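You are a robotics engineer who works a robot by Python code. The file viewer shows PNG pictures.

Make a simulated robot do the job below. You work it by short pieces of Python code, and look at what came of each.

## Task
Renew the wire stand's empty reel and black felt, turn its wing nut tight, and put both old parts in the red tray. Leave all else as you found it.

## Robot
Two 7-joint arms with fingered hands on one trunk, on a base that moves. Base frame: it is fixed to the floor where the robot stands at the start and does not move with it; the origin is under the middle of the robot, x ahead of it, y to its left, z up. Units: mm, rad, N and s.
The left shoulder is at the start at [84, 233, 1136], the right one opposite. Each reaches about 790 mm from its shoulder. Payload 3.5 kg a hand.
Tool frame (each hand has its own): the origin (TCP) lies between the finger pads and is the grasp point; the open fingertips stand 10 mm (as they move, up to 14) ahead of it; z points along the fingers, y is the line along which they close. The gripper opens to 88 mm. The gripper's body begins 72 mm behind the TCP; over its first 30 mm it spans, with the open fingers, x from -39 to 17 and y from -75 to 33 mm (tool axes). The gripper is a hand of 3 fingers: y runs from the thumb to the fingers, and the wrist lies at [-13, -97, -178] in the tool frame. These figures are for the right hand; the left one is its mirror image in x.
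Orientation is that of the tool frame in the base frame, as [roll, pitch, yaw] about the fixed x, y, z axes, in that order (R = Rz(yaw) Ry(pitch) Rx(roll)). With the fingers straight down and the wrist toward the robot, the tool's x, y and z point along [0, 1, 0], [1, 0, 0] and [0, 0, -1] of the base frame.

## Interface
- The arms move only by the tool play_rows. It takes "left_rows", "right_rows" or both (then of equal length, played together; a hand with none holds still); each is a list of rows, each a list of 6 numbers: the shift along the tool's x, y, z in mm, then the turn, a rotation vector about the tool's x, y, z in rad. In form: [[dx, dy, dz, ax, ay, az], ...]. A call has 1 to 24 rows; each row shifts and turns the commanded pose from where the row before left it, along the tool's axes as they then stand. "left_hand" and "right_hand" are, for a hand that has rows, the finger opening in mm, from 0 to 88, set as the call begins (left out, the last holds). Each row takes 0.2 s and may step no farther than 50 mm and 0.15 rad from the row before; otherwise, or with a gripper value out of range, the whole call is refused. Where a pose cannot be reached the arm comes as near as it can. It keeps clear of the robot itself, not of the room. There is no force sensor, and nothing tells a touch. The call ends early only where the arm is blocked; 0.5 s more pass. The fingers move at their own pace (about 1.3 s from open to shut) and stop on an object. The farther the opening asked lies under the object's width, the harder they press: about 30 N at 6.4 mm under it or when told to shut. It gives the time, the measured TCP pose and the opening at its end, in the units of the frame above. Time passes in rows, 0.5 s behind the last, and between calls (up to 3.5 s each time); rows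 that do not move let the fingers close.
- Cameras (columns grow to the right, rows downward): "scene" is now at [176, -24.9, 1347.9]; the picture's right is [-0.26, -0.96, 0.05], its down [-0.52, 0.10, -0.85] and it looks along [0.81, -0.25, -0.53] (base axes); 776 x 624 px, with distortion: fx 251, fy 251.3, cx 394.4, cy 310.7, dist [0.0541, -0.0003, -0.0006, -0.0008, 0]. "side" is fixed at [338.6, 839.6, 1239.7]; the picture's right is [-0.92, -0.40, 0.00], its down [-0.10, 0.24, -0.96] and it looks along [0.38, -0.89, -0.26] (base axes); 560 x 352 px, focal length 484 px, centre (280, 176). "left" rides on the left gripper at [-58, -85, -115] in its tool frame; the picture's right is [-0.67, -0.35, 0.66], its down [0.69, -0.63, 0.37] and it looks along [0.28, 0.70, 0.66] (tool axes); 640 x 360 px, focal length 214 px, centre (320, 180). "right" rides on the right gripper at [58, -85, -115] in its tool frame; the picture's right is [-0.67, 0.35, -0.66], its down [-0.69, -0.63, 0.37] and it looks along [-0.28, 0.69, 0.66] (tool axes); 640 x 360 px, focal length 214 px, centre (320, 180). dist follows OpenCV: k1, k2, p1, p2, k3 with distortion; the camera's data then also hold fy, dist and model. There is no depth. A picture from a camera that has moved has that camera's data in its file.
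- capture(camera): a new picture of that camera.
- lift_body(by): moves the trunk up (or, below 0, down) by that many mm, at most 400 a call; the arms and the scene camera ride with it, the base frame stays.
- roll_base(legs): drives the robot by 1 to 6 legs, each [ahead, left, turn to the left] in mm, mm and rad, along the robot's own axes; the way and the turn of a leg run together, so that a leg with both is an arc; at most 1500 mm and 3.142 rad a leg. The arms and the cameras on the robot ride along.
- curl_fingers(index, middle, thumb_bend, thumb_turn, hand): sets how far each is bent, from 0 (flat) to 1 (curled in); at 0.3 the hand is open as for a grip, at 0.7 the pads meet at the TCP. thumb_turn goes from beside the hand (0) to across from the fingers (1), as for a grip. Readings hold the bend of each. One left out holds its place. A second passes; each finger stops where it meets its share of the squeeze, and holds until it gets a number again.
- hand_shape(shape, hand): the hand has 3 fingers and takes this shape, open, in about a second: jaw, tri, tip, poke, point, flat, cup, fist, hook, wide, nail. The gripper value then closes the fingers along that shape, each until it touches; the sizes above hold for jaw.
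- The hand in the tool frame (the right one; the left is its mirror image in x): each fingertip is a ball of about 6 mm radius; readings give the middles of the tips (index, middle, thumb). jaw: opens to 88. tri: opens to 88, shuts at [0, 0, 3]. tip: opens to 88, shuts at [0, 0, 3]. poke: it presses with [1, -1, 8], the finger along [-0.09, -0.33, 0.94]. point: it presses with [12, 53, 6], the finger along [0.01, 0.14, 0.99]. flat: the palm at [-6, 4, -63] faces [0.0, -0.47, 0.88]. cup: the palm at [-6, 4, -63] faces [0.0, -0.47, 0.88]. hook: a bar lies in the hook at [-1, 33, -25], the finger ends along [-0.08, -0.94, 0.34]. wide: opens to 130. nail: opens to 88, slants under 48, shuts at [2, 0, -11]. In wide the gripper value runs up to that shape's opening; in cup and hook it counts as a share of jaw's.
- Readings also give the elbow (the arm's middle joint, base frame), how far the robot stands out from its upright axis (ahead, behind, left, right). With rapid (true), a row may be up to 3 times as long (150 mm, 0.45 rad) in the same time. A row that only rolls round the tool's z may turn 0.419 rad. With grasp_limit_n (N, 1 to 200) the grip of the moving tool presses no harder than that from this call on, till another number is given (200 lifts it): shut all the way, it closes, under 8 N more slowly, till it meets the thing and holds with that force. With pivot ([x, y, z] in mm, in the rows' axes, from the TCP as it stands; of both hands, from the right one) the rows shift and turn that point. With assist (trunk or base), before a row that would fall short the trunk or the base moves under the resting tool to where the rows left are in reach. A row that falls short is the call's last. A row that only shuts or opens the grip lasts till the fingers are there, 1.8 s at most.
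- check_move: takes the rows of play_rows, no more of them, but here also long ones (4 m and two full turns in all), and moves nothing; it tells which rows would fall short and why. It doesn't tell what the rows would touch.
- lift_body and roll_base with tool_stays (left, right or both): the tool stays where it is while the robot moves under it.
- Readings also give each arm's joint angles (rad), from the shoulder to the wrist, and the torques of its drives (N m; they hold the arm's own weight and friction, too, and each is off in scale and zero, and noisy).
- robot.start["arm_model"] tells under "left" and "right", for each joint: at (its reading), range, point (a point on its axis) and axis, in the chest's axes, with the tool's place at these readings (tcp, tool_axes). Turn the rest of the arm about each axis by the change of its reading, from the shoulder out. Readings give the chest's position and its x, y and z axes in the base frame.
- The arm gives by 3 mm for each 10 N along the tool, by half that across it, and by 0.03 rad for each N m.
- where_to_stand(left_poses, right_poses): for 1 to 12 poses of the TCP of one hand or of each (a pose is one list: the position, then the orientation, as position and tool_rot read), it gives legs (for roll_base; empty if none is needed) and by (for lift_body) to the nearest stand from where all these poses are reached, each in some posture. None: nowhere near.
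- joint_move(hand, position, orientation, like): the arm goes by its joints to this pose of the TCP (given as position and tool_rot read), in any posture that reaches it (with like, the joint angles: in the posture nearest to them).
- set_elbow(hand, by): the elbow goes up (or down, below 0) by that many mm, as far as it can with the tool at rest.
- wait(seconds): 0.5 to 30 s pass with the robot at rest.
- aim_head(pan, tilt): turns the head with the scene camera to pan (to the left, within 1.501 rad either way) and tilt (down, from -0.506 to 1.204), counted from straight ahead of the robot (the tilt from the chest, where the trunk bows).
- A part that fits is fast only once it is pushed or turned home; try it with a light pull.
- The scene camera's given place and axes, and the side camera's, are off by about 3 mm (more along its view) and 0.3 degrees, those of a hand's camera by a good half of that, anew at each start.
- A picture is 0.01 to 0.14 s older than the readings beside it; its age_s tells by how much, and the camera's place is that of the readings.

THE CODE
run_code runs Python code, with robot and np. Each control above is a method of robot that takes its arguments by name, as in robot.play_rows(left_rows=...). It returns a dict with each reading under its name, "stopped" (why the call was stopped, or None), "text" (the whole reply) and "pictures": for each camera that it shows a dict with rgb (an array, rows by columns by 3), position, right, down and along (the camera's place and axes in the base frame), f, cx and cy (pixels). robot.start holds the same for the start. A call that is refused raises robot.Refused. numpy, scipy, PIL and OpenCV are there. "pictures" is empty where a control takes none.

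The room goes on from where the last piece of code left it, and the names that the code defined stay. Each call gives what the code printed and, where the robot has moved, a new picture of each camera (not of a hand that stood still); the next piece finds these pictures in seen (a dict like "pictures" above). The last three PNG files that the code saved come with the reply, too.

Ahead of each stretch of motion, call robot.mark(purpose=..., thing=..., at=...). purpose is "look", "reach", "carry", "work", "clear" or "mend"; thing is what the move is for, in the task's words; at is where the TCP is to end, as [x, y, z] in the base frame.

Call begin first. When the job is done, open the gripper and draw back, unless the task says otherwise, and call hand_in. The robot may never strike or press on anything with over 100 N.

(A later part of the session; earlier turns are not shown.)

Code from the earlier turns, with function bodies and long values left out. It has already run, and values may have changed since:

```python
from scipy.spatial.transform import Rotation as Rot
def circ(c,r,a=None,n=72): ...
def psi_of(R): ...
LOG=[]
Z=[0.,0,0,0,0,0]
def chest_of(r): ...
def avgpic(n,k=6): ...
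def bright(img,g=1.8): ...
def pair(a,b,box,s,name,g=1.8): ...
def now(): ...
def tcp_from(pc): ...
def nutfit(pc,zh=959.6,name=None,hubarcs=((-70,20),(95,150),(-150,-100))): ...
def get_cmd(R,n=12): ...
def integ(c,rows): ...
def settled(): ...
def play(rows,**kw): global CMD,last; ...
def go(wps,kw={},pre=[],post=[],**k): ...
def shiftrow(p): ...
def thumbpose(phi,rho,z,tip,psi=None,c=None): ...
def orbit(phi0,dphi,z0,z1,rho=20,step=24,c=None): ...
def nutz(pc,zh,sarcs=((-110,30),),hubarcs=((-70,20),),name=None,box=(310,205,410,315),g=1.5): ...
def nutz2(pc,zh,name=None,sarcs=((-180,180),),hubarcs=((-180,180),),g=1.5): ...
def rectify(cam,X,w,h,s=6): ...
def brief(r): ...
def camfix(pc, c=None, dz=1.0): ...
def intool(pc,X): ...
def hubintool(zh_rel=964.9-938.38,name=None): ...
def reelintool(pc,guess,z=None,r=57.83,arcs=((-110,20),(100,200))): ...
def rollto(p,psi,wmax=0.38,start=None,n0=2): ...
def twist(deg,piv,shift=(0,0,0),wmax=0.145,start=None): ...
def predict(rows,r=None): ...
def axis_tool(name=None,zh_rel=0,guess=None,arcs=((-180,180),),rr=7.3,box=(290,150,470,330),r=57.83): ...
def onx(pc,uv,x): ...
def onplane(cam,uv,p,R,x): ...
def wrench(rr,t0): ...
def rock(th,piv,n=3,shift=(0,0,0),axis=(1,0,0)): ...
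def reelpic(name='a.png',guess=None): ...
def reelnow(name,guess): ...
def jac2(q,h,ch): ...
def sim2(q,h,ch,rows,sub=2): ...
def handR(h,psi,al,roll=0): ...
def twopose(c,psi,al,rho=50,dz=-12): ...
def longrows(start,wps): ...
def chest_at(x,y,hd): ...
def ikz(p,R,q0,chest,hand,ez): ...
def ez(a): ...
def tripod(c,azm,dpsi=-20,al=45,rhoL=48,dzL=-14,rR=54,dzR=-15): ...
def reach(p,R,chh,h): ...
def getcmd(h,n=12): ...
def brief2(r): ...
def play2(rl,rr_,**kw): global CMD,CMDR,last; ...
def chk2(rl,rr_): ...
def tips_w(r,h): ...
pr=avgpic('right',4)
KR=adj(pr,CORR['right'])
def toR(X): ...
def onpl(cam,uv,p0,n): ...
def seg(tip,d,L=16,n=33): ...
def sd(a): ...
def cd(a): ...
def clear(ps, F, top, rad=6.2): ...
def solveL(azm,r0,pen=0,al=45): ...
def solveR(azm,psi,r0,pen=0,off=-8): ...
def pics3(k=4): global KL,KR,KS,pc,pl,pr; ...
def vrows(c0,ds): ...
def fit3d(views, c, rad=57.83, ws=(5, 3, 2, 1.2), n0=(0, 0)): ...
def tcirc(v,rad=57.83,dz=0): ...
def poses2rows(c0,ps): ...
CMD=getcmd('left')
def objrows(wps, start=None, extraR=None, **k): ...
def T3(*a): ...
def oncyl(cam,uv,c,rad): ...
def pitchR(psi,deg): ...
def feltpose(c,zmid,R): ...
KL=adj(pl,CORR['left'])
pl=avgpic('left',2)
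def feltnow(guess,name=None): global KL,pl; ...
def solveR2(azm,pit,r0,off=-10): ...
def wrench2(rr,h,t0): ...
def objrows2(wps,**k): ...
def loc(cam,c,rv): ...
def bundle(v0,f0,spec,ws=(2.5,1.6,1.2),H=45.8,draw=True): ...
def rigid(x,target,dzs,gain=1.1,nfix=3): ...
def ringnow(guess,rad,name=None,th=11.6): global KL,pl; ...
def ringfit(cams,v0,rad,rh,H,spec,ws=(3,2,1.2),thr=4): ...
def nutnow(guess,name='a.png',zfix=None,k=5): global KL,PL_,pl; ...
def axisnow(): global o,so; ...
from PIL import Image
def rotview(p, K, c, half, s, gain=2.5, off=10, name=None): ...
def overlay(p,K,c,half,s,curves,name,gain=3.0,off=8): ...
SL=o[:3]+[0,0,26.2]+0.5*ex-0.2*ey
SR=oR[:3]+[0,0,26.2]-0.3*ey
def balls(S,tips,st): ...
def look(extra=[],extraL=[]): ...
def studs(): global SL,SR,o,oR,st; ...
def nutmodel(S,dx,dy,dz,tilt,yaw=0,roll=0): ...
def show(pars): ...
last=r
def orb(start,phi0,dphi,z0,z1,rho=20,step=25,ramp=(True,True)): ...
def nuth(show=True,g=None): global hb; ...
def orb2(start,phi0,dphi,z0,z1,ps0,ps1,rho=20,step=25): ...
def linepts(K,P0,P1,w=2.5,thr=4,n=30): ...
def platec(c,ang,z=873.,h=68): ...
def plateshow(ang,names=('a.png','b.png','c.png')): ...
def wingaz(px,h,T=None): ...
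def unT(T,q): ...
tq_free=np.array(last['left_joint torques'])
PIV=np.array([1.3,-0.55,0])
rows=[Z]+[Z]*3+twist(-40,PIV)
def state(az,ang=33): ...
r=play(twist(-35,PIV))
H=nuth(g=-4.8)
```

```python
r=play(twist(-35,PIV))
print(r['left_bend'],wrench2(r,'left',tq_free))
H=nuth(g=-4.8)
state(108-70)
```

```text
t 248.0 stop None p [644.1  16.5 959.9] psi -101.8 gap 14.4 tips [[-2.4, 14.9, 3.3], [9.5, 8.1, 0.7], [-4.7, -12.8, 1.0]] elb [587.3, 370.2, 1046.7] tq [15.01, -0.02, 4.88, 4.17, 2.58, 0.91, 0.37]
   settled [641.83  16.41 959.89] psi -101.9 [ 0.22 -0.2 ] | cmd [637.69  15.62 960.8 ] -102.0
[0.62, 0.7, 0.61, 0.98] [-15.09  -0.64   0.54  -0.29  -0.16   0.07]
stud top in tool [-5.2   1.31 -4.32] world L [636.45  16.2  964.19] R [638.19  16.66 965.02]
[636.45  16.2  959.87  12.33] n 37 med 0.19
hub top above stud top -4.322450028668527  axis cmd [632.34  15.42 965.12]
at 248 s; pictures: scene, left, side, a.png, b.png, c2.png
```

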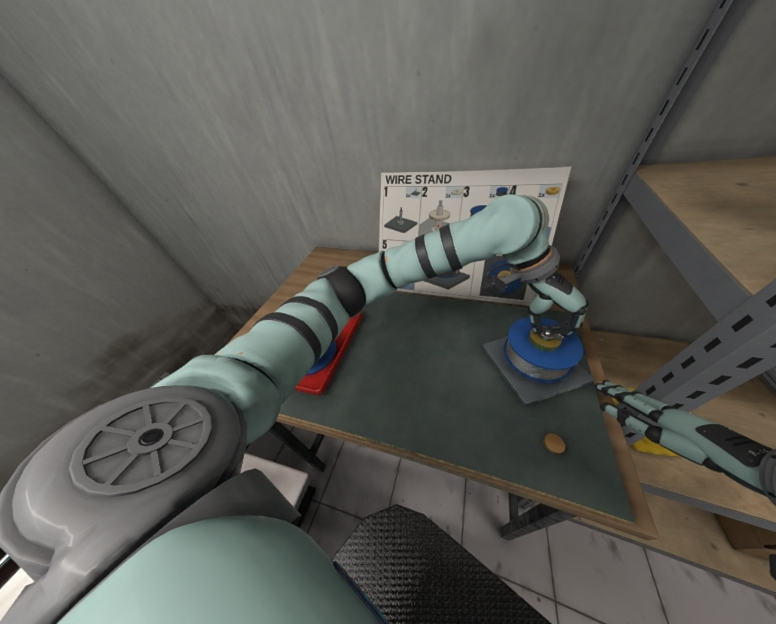

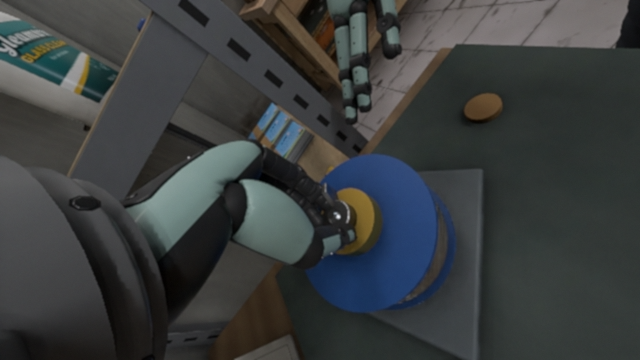

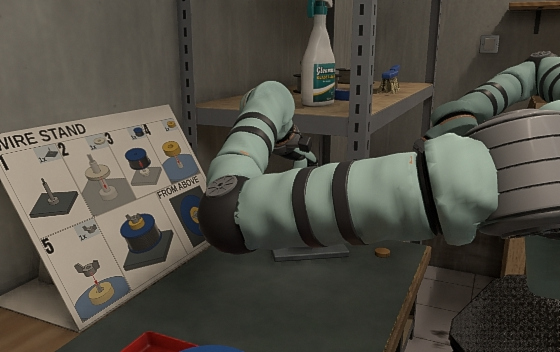

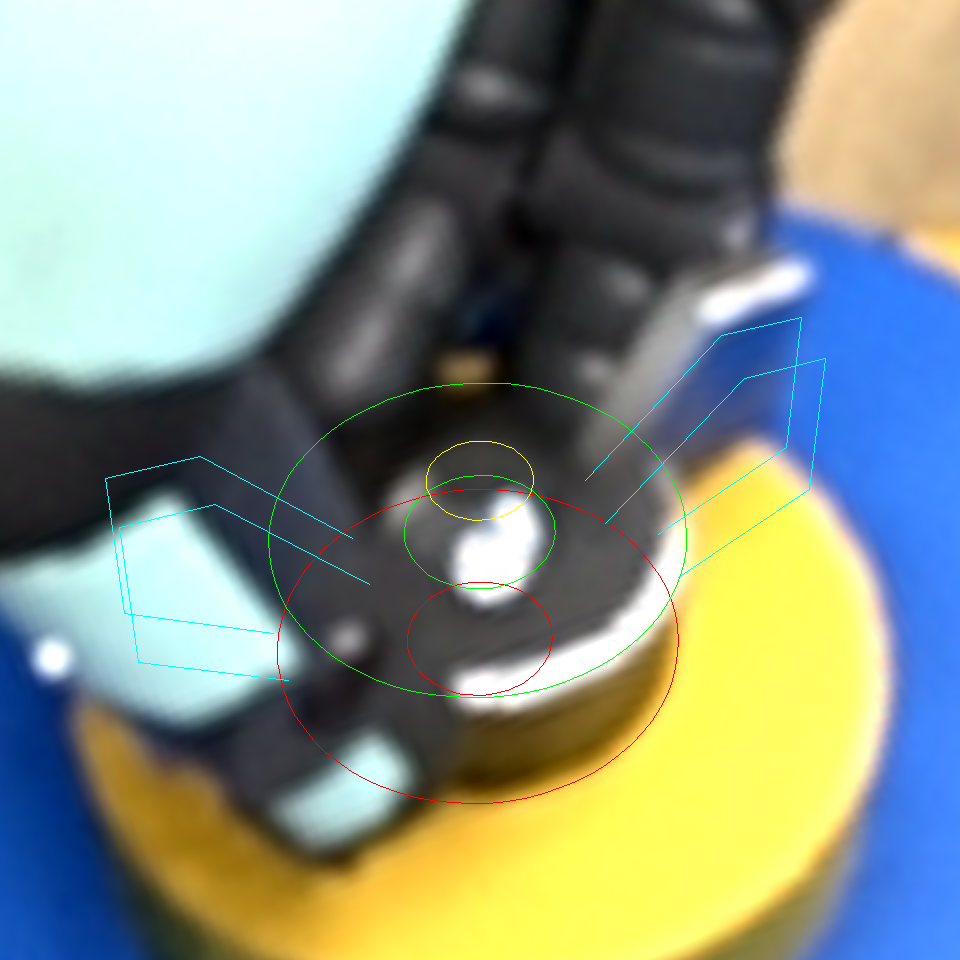

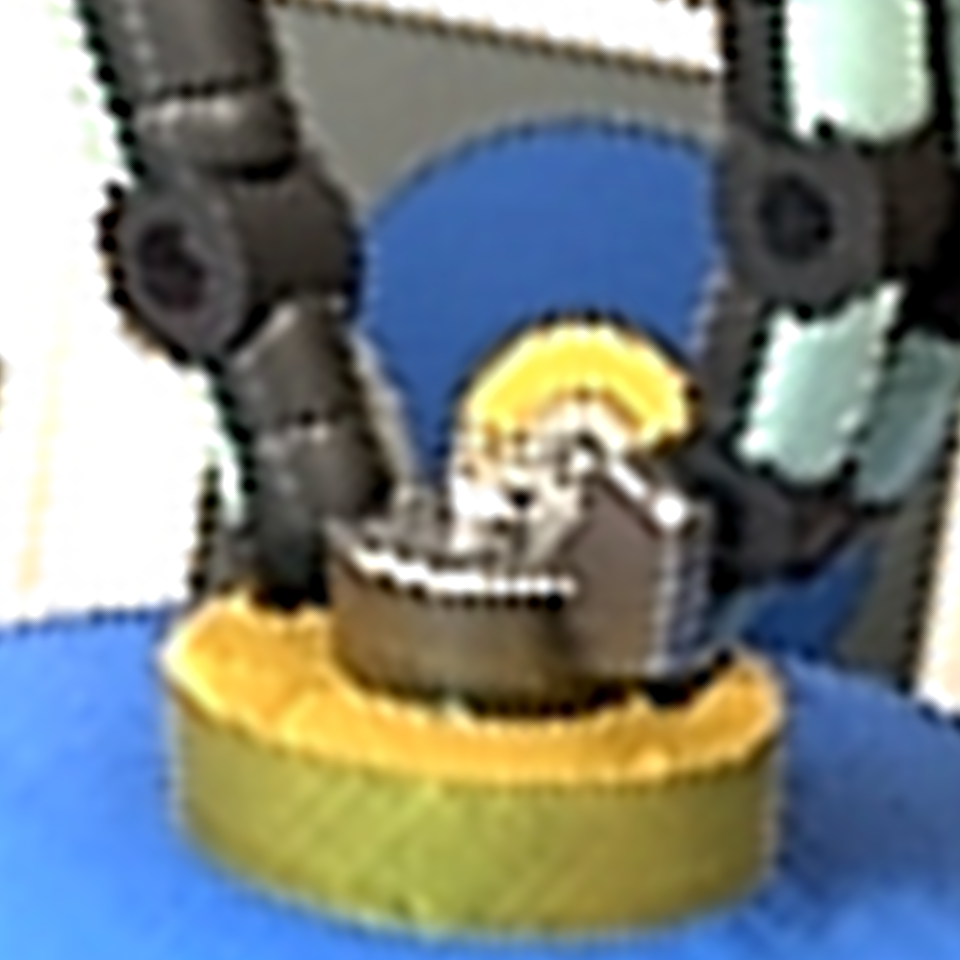

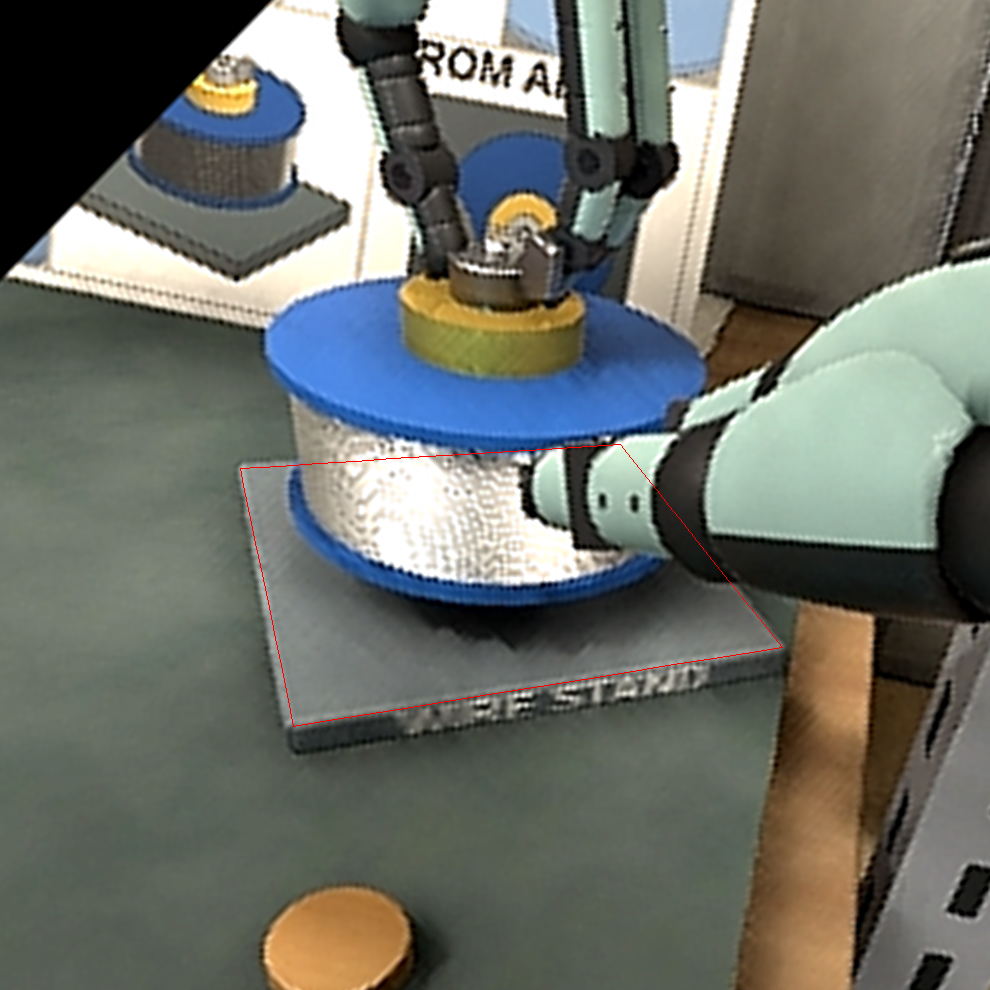

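```python
for i,L in enumerate(LOG):
    if 'left_joint torques' not in L: continue
    p=np.array(L['left_position']);R=Rot.from_euler('xyz',L['left_tool_rot']).as_matrix()
    if np.hypot(p[0]-637,p[1]-5)<70 and 940<p[2]<985:
        J=jac2(np.array(L['left_joint angles']),'left',chest_of(L))
        print(i,'t',L['clock'],p.round(0),'psi %.0f'%psi_of(R),'gap',L['left_finger_gap'],'tipsx',[t[0] for t in L['left_fingertips']],'tq',L['left_joint torques'][3:],)
J=jac2(np.array(last['left_joint angles']),'left',chest_of(last));print((CMD[1].T@J[:3]).round(1),'\n',(CMD[1].T@J[3:]).round(2))
```

```text
1 t 12.4 [635.  -6. 959.] psi -168 gap 35.4 tipsx [-5.0, 9.1, 0.3] tq [1.27, 0.34, 0.2, 0.04]
2 t 12.9 [636.  -5. 962.] psi -168 gap 35.4 tipsx [-5.0, 9.1, 0.3] tq [1.14, 0.46, 0.19, 0.05]
3 t 14.6 [636.  -4. 960.] psi -168 gap 14.7 tipsx [-4.7, 8.7, -0.3] tq [0.91, 0.43, 0.14, 0.02]
4 t 16.4 [636.  -3. 960.] psi -123 gap 14.0 tipsx [-4.7, 10.6, 0.8] tq [0.75, -0.27, 0.33, -0.04]
5 t 18.7 [636.  -6. 962.] psi 10 gap 14.1 tipsx [-6.1, 11.5, 0.5] tq [-1.32, 0.29, -1.24, -0.2]
6 t 22.4 [638.  -3. 962.] psi -169 gap 54.2 tipsx [-4.9, 9.6, 0.1] tq [0.71, 0.33, 0.05, 0.0]
7 t 26.2 [636.  -8. 963.] psi 10 gap 12.2 tipsx [-5.5, 9.1, -0.9] tq [0.12, 0.88, -0.88, -0.23]
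8 t 28.9 [656.  -7. 967.] psi -5 gap 69.9 tipsx [-4.6, 8.0, 0.0] tq [-0.29, -0.31, -0.4, 0.04]
9 t 33.0 [658. -14. 969.] psi -5 gap 68.0 tipsx [-4.6, 8.0, -0.9] tq [-0.58, -0.58, -0.3, 0.13]
10 t 38.6 [691.   6. 972.] psi -5 gap 67.2 tipsx [-4.6, 8.0, 1.1] tq [-0.34, -0.05, -0.34, -0.12]
11 t 42.8 [692.   6. 972.] psi -5 gap 70.4 tipsx [-4.6, 8.0, -1.6] tq [-0.14, -0.2, -0.35, 0.0]
12 t 46.4 [691.   7. 973.] psi -5 gap 70.4 tipsx [-4.6, 8.0, 0.1] tq [-0.65, -0.21, -0.36, 0.03]
13 t 48.2 [636.  -3. 968.] psi -26 gap 36.5 tipsx [-5.3, 8.5, 0.2] tq [-0.08, -0.29, -0.2, 0.05]
14 t 48.6 [636.  -3. 965.] psi -26 gap 36.5 tipsx [-5.3, 8.5, 0.2] tq [-0.15, -0.25, -0.22, 0.01]
15 t 49.9 [636.  -3. 965.] psi -26 gap 18.6 tipsx [-4.1, 8.6, -0.3] tq [0.16, -0.3, -0.2, 0.04]
16 t 51.0 [638.  -2. 972.] psi -26 gap 12.2 tipsx [-4.3, 9.5, 6.7] tq [1.25, 0.43, 1.37, 0.25]
17 t 52.0 [639.  -1. 970.] psi -26 gap 12.4 tipsx [-4.7, 8.4, 7.9] tq [1.64, 1.58, 1.87, 0.11]
18 t 53.4 [635.  -3. 967.] psi -26 gap 35.5 tipsx [-5.2, 8.8, -0.9] tq [-0.09, -0.23, -0.19, -0.02]
19 t 54.6 [637.  -4. 964.] psi -6 gap 35.2 tipsx [-5.2, 8.8, -1.1] tq [-0.82, -0.22, -0.38, 0.03]
20 t 55.9 [637.  -4. 964.] psi -6 gap 17.6 tipsx [-4.7, 9.0, 0.6] tq [-0.3, -0.42, -0.26, 0.08]
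22 t 60.9 [635.  -3. 964.] psi -165 gap 54.8 tipsx [-4.6, 9.3, -0.4] tq [1.1, 0.32, 0.2, 0.03]
23 t 61.4 [635.  -1. 964.] psi -165 gap 54.8 tipsx [-4.6, 9.3, -0.4] tq [0.91, 0.34, 0.21, 0.03]
24 t 63.5 [634.  -0. 964.] psi -165 gap 15.3 tipsx [-5.3, 8.9, -0.1] tq [1.0, 0.39, 0.27, -0.02]
25 t 68.6 [638.  -4. 971.] psi -5 gap 8.7 tipsx [-3.8, 8.6, 6.1] tq [-0.34, -0.04, 0.35, 0.14]
27 t 74.5 [641.  13. 961.] psi 6 gap 71.3 tipsx [-4.7, 8.9, 0.5] tq [-0.5, -0.21, -0.46, 0.06]
28 t 75.2 [641.  14. 961.] psi 6 gap 42.4 tipsx [-4.5, 8.4, -0.1] tq [-0.51, -0.2, -0.44, 0.04]
29 t 76.7 [641.  14. 962.] psi 6 gap 17.7 tipsx [-4.2, 9.1, -0.6] tq [-0.7, -0.27, -0.38, 0.03]
30 t 77.7 [642.  14. 968.] psi 9 gap 16.4 tipsx [-4.8, 9.1, -0.2] tq [-0.99, -0.1, -0.35, 0.04]
33 t 85.6 [638.  16. 951.] psi -70 gap 66.6 tipsx [-5.3, 9.5, -0.7] tq [0.52, -0.07, 0.17, -0.01]
34 t 86.3 [640.  14. 947.] psi -70 gap 66.6 tipsx [-5.3, 9.5, -0.7] tq [0.28, -0.05, 0.1, 0.04]
35 t 88.0 [640.  14. 947.] psi -70 gap 39.6 tipsx [-5.7, 9.5, 0.8] tq [0.61, 0.06, 0.14, 0.04]
36 t 89.5 [640.  15. 985.] psi -70 gap 37.6 tipsx [-5.7, 10.2, 0.1] tq [-0.3, -0.1, 0.28, -0.02]
47 t 108.0 [637.  21. 944.] psi -75 gap 91.4 tipsx [-4.1, 9.7, -0.8] tq [-0.48, -0.23, 0.47, -0.08]
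53 t 119.4 [658.  33. 978.] psi -62 gap 129.6 tipsx [-5.0, 8.7, 0.4] tq [-0.04, 0.08, 0.18, 0.01]
70 t 169.1 [638.  16. 976.] psi -70 gap 45.0 tipsx [-4.8, 9.2, 0.0] tq [0.02, 0.04, 0.09, -0.01]
72 t 175.5 [636.  18. 984.] psi -70 gap 70.1 tipsx [-4.9, 9.6, 0.4] tq [0.32, 0.0, 0.12, 0.01]
79 t 191.8 [671.  49. 973.] psi -37 gap 51.0 tipsx [-2.8, 9.1, 7.0] tq [5.6, 2.28, 2.36, 0.26]
85 t 205.5 [637.  14. 981.] psi -70 gap 38.4 tipsx [-4.8, 9.2, -0.8] tq [0.71, -0.12, 0.31, -0.02]
86 t 207.6 [637.  14. 948.] psi -70 gap 38.4 tipsx [-4.7, 9.2, -0.8] tq [0.45, 0.1, 0.13, 0.06]
92 t 219.0 [639.  12. 978.] psi -62 gap 17.1 tipsx [-6.3, 8.6, -0.6] tq [0.17, -0.15, 0.2, -0.03]
93 t 220.6 [640.  12. 963.] psi -62 gap 15.9 tipsx [-5.3, 8.8, -1.7] tq [0.05, -0.35, 0.0, 0.02]
94 t 221.5 [640.  13. 963.] psi -62 gap 11.4 tipsx [-4.5, 8.5, -1.5] tq [0.21, -0.09, 0.13, -0.01]
95 t 222.9 [640.  13. 963.] psi -62 gap 13.5 tipsx [-5.7, 8.5, -0.9] tq [0.4, -0.06, 0.12, -0.02]
96 t 224.2 [640.  13. 963.] psi -62 gap 22.5 tipsx [-4.1, 8.6, 1.1] tq [0.32, -0.04, 0.09, 0.0]
97 t 229.5 [672. -22. 969.] psi -62 gap 47.6 tipsx [-4.6, 8.6, 2.5] tq [1.16, 0.05, 0.52, 0.07]
98 t 235.1 [645.   5. 967.] psi -62 gap 51.0 tipsx [-4.6, 8.6, -0.7] tq [0.14, -0.4, -0.22, -0.05]
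99 t 240.2 [641.  15. 957.] psi 8 gap 48.3 tipsx [-4.6, 8.6, -0.2] tq [-0.41, -0.29, -0.33, -0.03]
100 t 243.2 [641.  16. 957.] psi -32 gap 28.7 tipsx [-4.4, 10.6, -0.8] tq [0.23, 0.1, 0.2, 0.03]
101 t 244.7 [640.  15. 960.] psi -32 gap 22.4 tipsx [-2.2, 10.1, -0.4] tq [-0.53, -1.32, -0.02, 0.13]
102 t 246.2 [642.  16. 958.] psi -67 gap 15.8 tipsx [-3.9, 10.4, -2.7] tq [2.57, 1.24, 1.61, 0.28]
103 t 248.0 [644.  16. 960.] psi -102 gap 14.4 tipsx [-2.4, 9.5, -4.7] tq [4.17, 2.58, 0.91, 0.37]
[[  83.6  287.9  127.7 -262.1 -186.7  -27.5  -29.8]
 [ 152.  -414.    30.1  121.9   62.5  158.    10.1]
 [-445.3  -31.1 -366.6 -102.   -45.7  -88.4   -7.4]] 
 [[-0.16  0.38 -0.91 -0.15 -0.37 -0.87 -0.01]
 [ 0.94  0.33  0.29  0.43 -0.86 -0.35 -0.6 ]
 [ 0.29 -0.86 -0.29  0.89  0.35 -0.35 -0.8 ]]
at 248 s; pictures: none, as the robot has not moved
```

```python
robot.mark(purpose='work',thing='wing nut: take a fresh grip for the last turn',at=[float(x) for x in CMD[0]+[0,0,0.5]])
r=play([Z]+twist(64,PIV,shift=(0,0,0.5)),left_hand=34)
tq_free=np.array(r['left_joint torques'])
H=nuth(g=-4.8)
state(48)
```

```text
t 251.2 stop None p [638.9  13.7 962.9] psi -38.0 gap 35.5 tips [[-5.7, 23.0, 3.5], [8.5, 22.1, 3.0], [-0.1, -23.5, 2.0]] elb [592.0, 365.5, 1084.9] tq [15.0, 4.1, 6.12, -0.05, -0.16, -0.12, 0.0]
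   settled [637.9   13.52 961.22] psi -38.0 [-0.06 -0.25] | cmd [638.71  14.53 961.3 ] -38.0
stud top in tool [-0.1  -2.28 -3.07] world L [636.05  14.86 964.3 ] R [638.05  17.93 963.99]
[636.05  14.86 960.87  12.93] n 49 med 0.29
hub top above stud top -3.4294671327043034  axis cmd [636.86  15.85 964.37]
at 251 s; pictures: scene, left, side, a.png, b.png, c2.png
```

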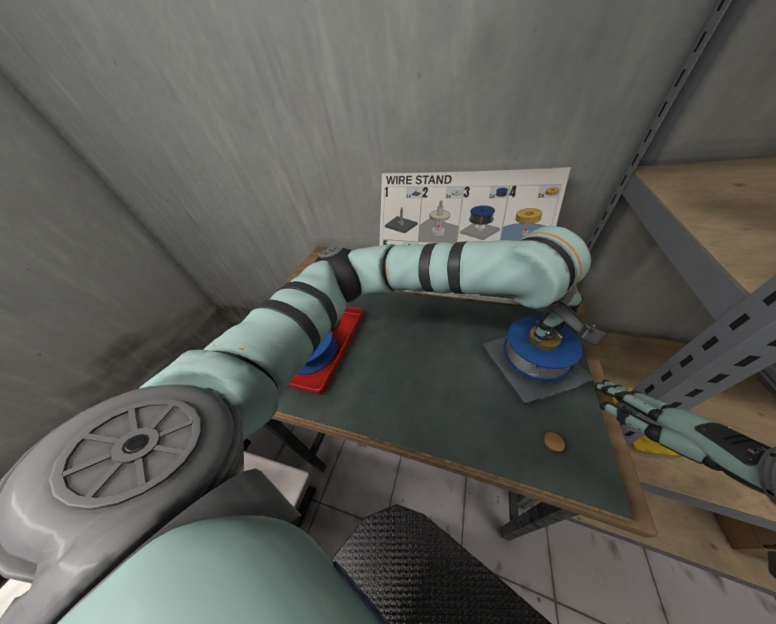

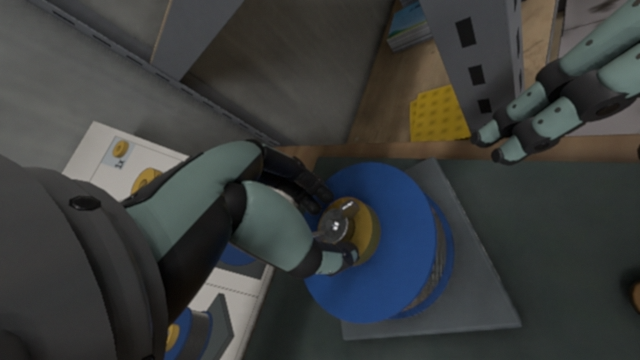

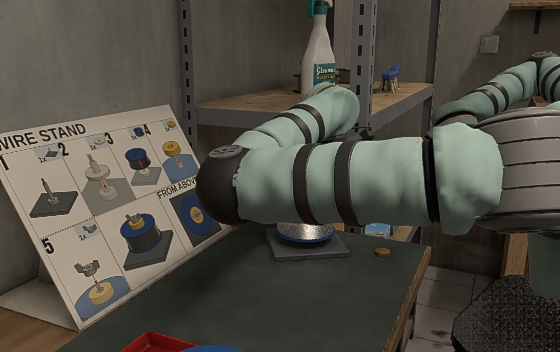

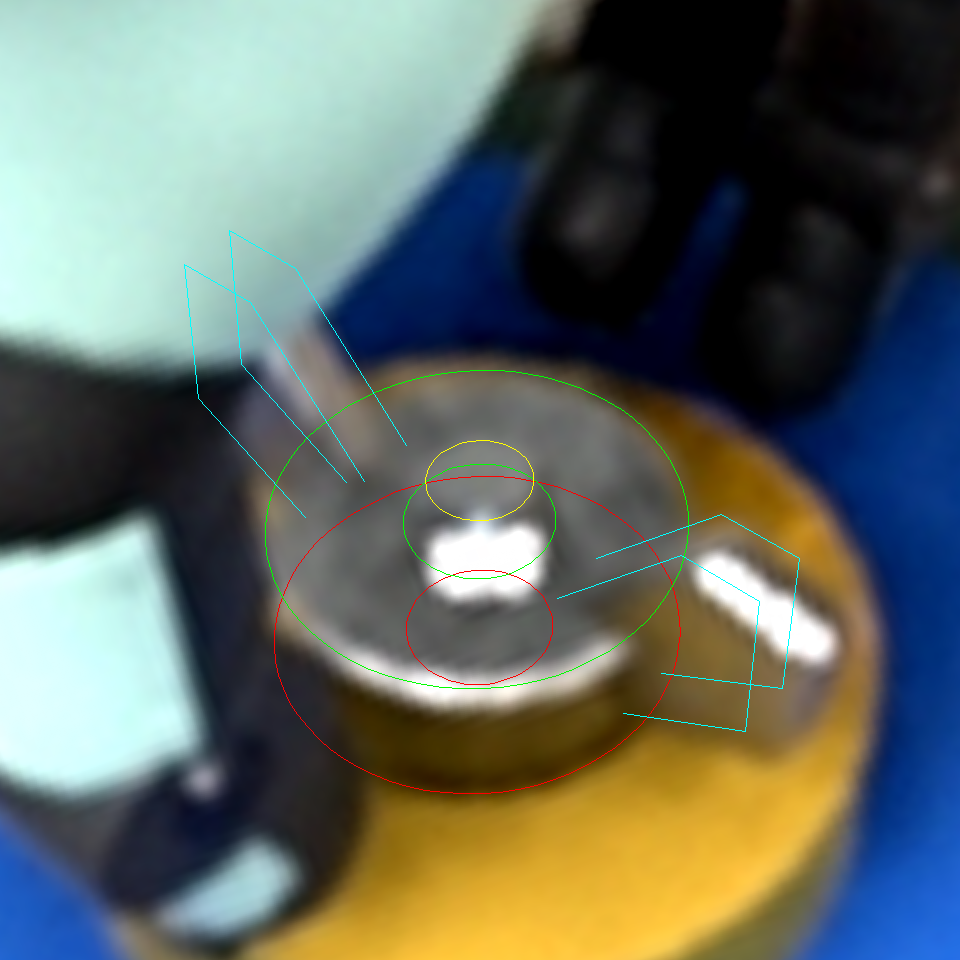

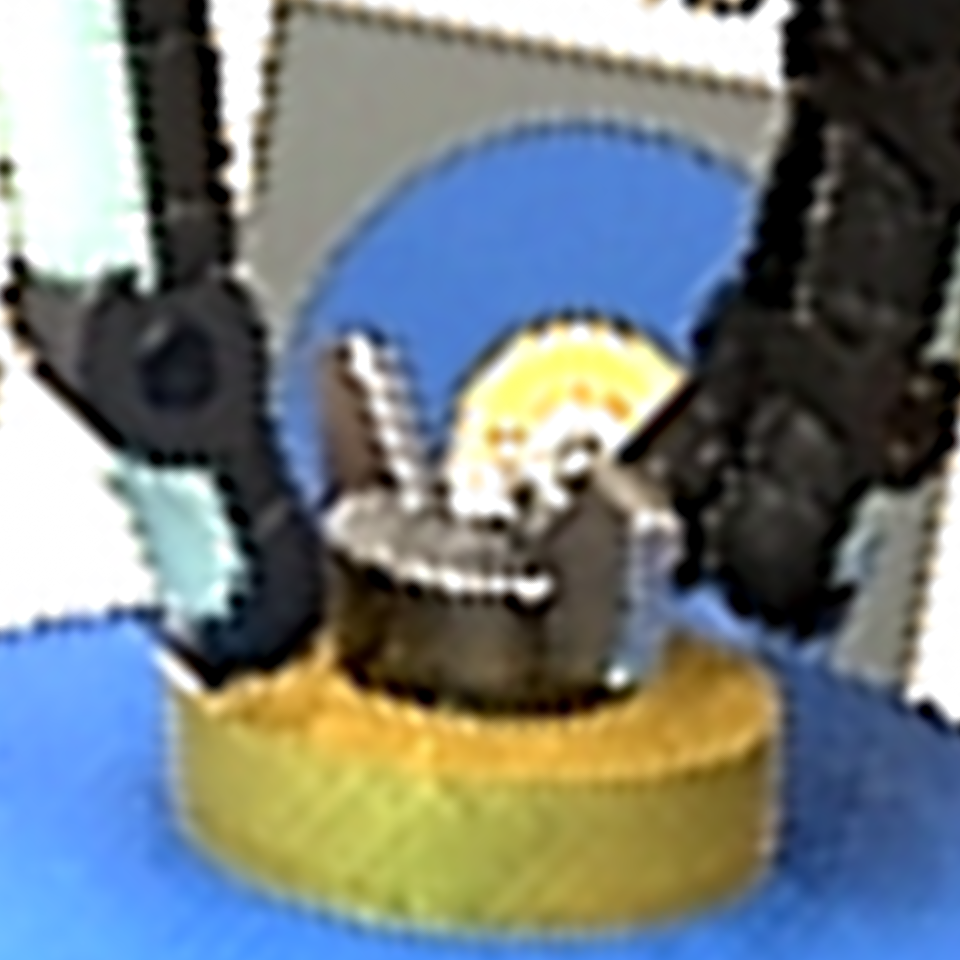

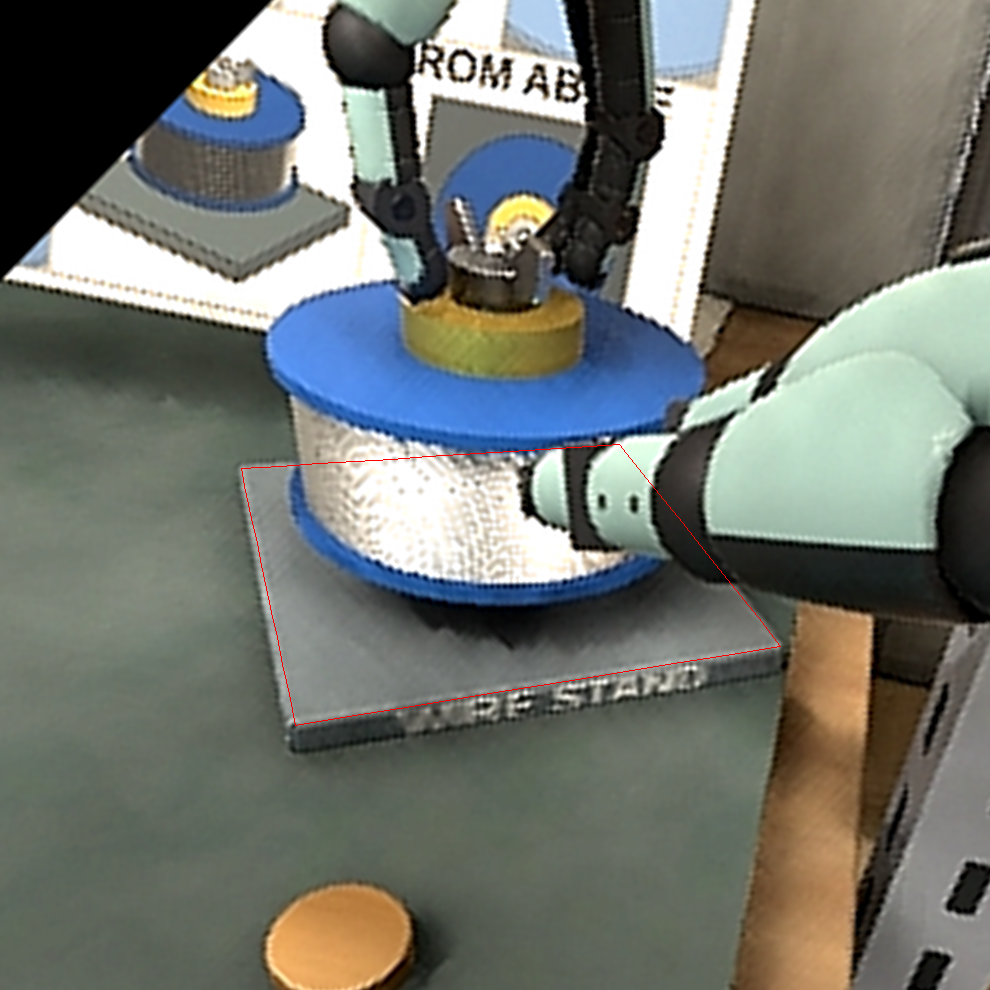

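```python
PIV=np.array([1.2,-0.7,0])
robot.mark(purpose='work',thing='wing nut: turn it tight',at=[float(x) for x in CMD[0]+CMD[1]@np.array([-1.3,-1.5,0.9])])
r=play([[-1.3,-1.5,0.9,0,0,0],Z,Z,Z,Z],left_hand=0)
print(r['left_bend'],wrench2(r,'left',tq_free))
pics3(4);studs()
r=play(twist(-40,PIV))
print(r['left_bend'],wrench2(r,'left',tq_free))
H=nuth(g=-4.8)
state(8)
```

```text
t 252.7 stop None p [636.6  13.9 960.4] psi -38.1 gap 16.3 tips [[-5.2, 11.8, 3.0], [9.5, 12.7, 2.6], [-0.9, -14.8, 1.8]] elb [591.5, 366.8, 1079.7] tq [13.88, 4.72, 5.87, -0.02, -0.31, -0.29, -0.04]
   settled [636.6   13.8  959.59] psi -38.1 [ 0.04 -0.17] | cmd [636.73  14.42 960.4 ] -38.0
[0.65, 0.64, 0.61, 1.0] [ 0.26  1.97 -1.58 -0.36 -0.2  -0.08]
stud top in tool [ 1.5  -0.64 -4.13] world L [637.02  15.39 963.72] R [637.54  17.47 964.19]
t 254.2 stop None p [636.5  13.8 959.4] psi -77.7 gap 12.8 tips [[-5.1, 10.7, 2.7], [9.8, 12.8, 2.8], [-1.8, -14.0, 1.8]] elb [588.6, 386.4, 1054.4] tq [15.82, 5.7, 6.86, -0.23, -0.48, -0.09, -0.16]
   settled [635.16  14.94 960.05] psi -77.7 [-0.09 -0.06] | cmd [635.89  14.87 960.4 ] -78.0
[0.66, 0.65, 0.62, 1.0] [ 1.7   1.93  1.5  -0.41 -0.02 -0.16]
stud top in tool [ 2.35 -0.66 -3.67] world L [637.32  16.09 963.72] R [637.95  17.68 964.02]
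[637.32  16.09 959.36  12.14] n 37 med 0.34
hub top above stud top -4.353715943187694  axis cmd [638.06  16.   964.07]
at 254 s; pictures: scene, left, side, a.png, b.png, c2.png
```

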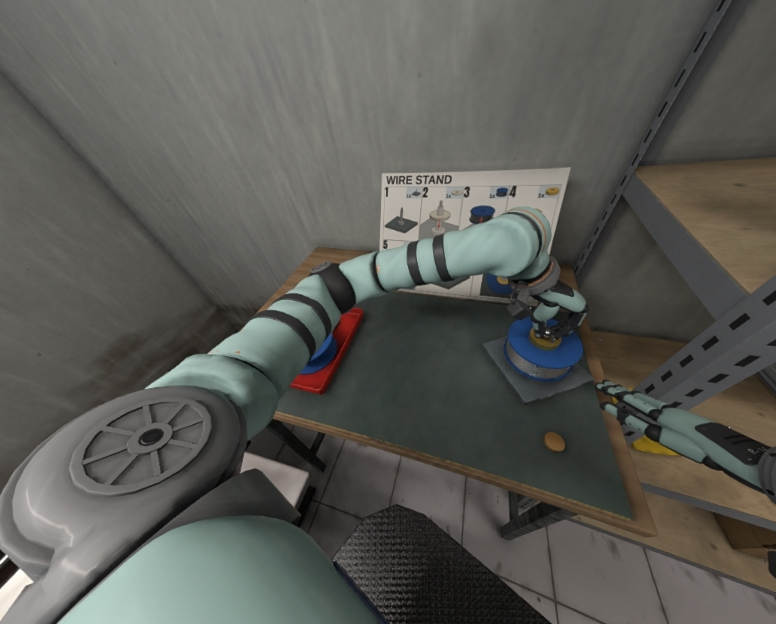

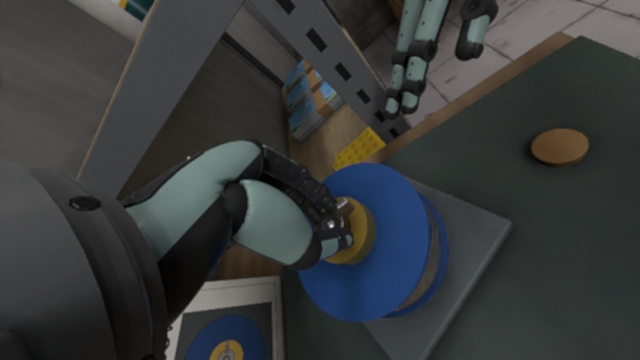

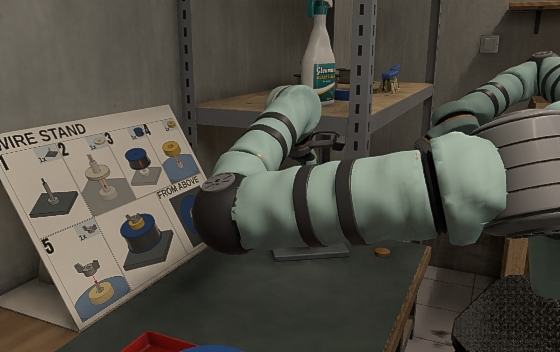

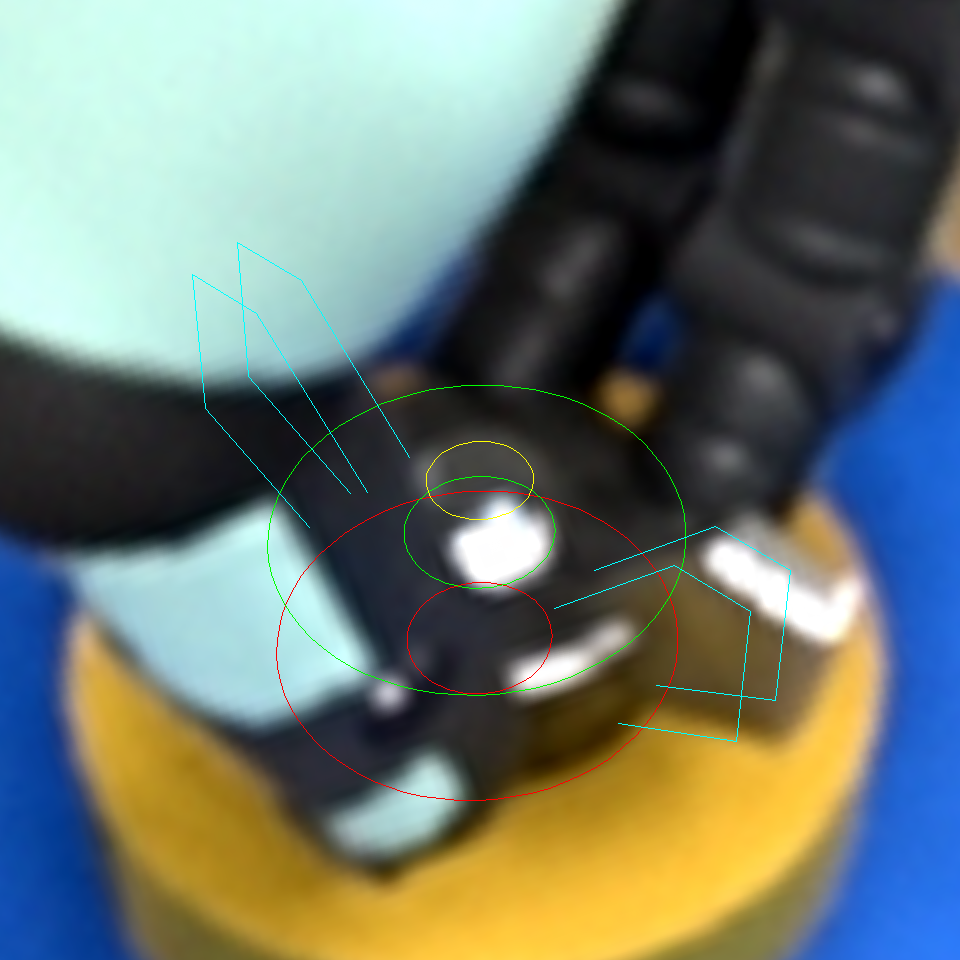

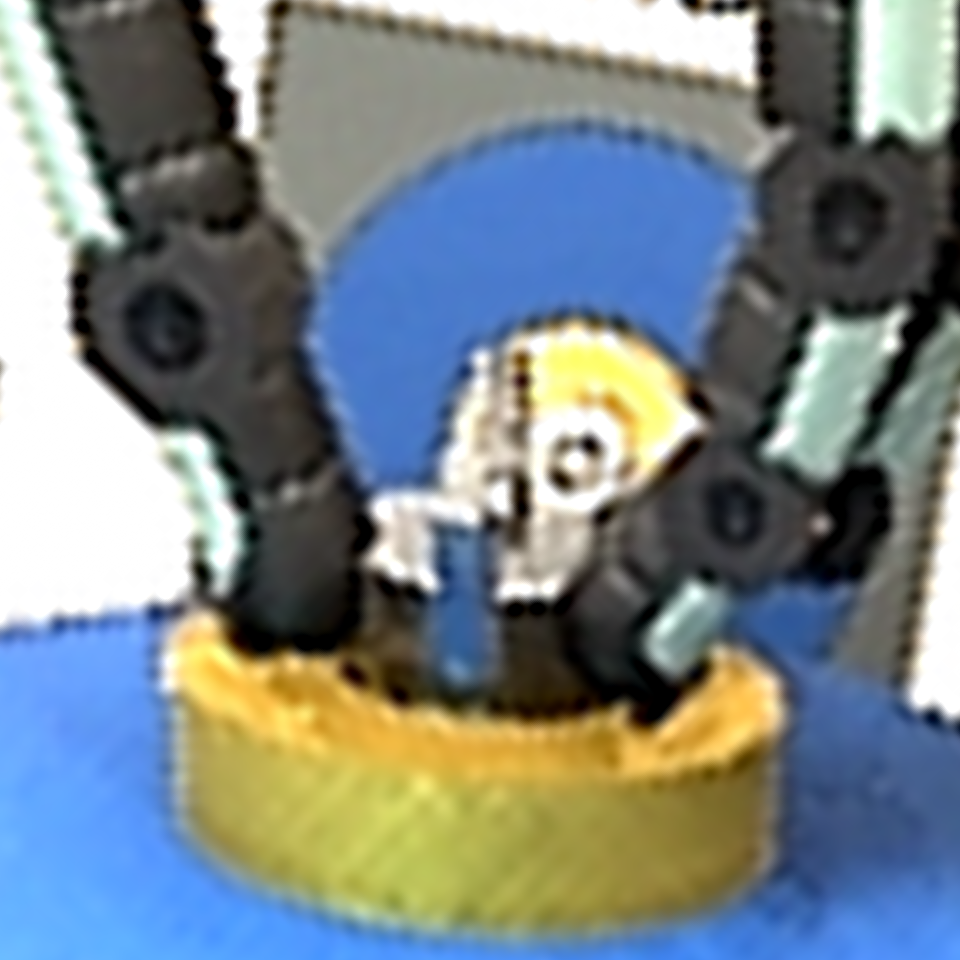

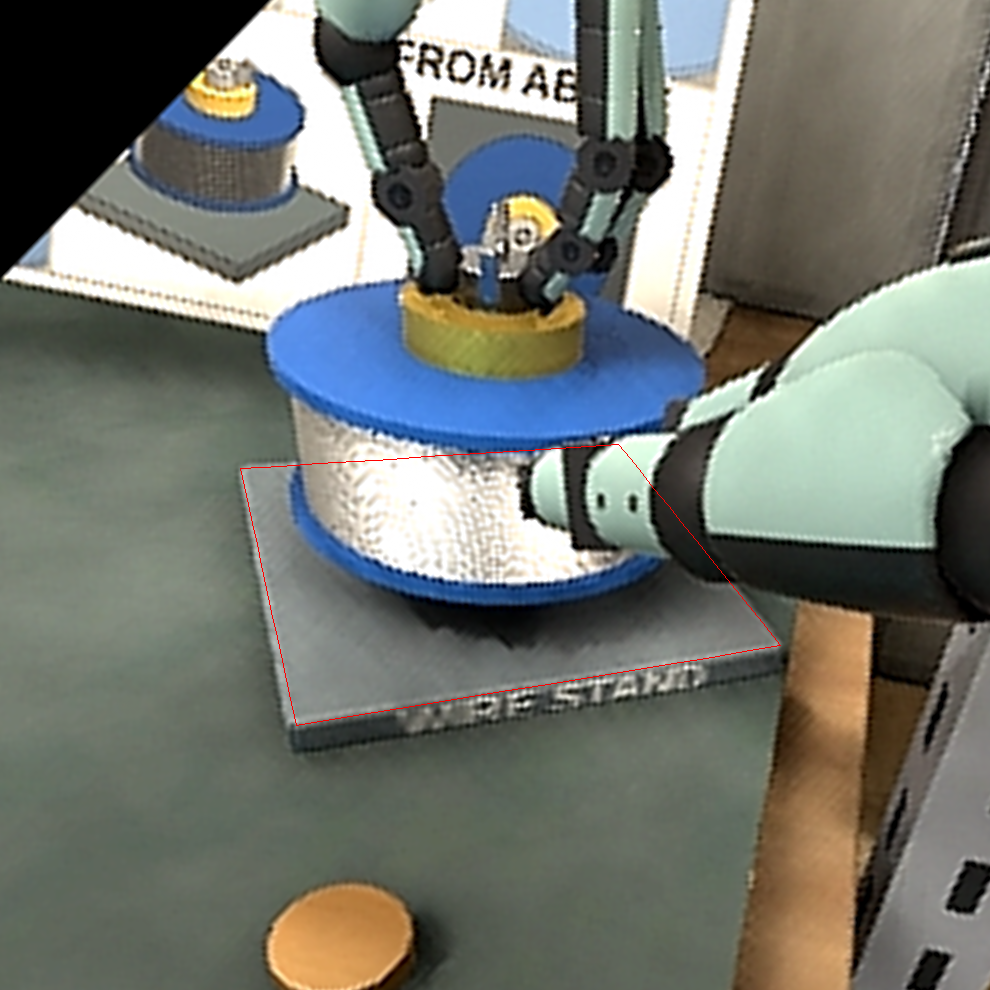

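```python
r=play(twist(-40,PIV,shift=(0,0,-0.15)))
print(r['left_bend'],wrench2(r,'left',tq_free))
H=nuth(g=-4.8)
state(-28)
```

```text
t 255.9 stop None p [632.1  17.  959.4] psi -117.8 gap 10.9 tips [[-3.9, 7.1, 1.9], [9.4, 12.8, 2.8], [-6.0, -11.2, 0.0]] elb [587.8, 354.3, 1053.6] tq [19.29, 7.62, 8.18, -1.54, -1.51, 0.31, -0.41]
   settled [631.15  19.29 960.4 ] psi -117.9 [-0.26 -0.2 ] | cmd [635.53  15.75 960.25] -118.0
[0.7, 0.64, 0.63, 0.99] [ 9.16 -3.43  4.96 -0.1  -0.15 -0.04]
stud top in tool [ 5.81 -1.53 -4.16] world L [637.02  17.94 964.54] R [636.33  16.06 963.09]
[637.02  17.94 960.48  12.  ] n 27 med 0.18
hub top above stud top -4.0570194110327975  axis cmd [641.38  14.37 964.41]
at 256 s; pictures: scene, left, side, a.png, b.png, c2.png
```

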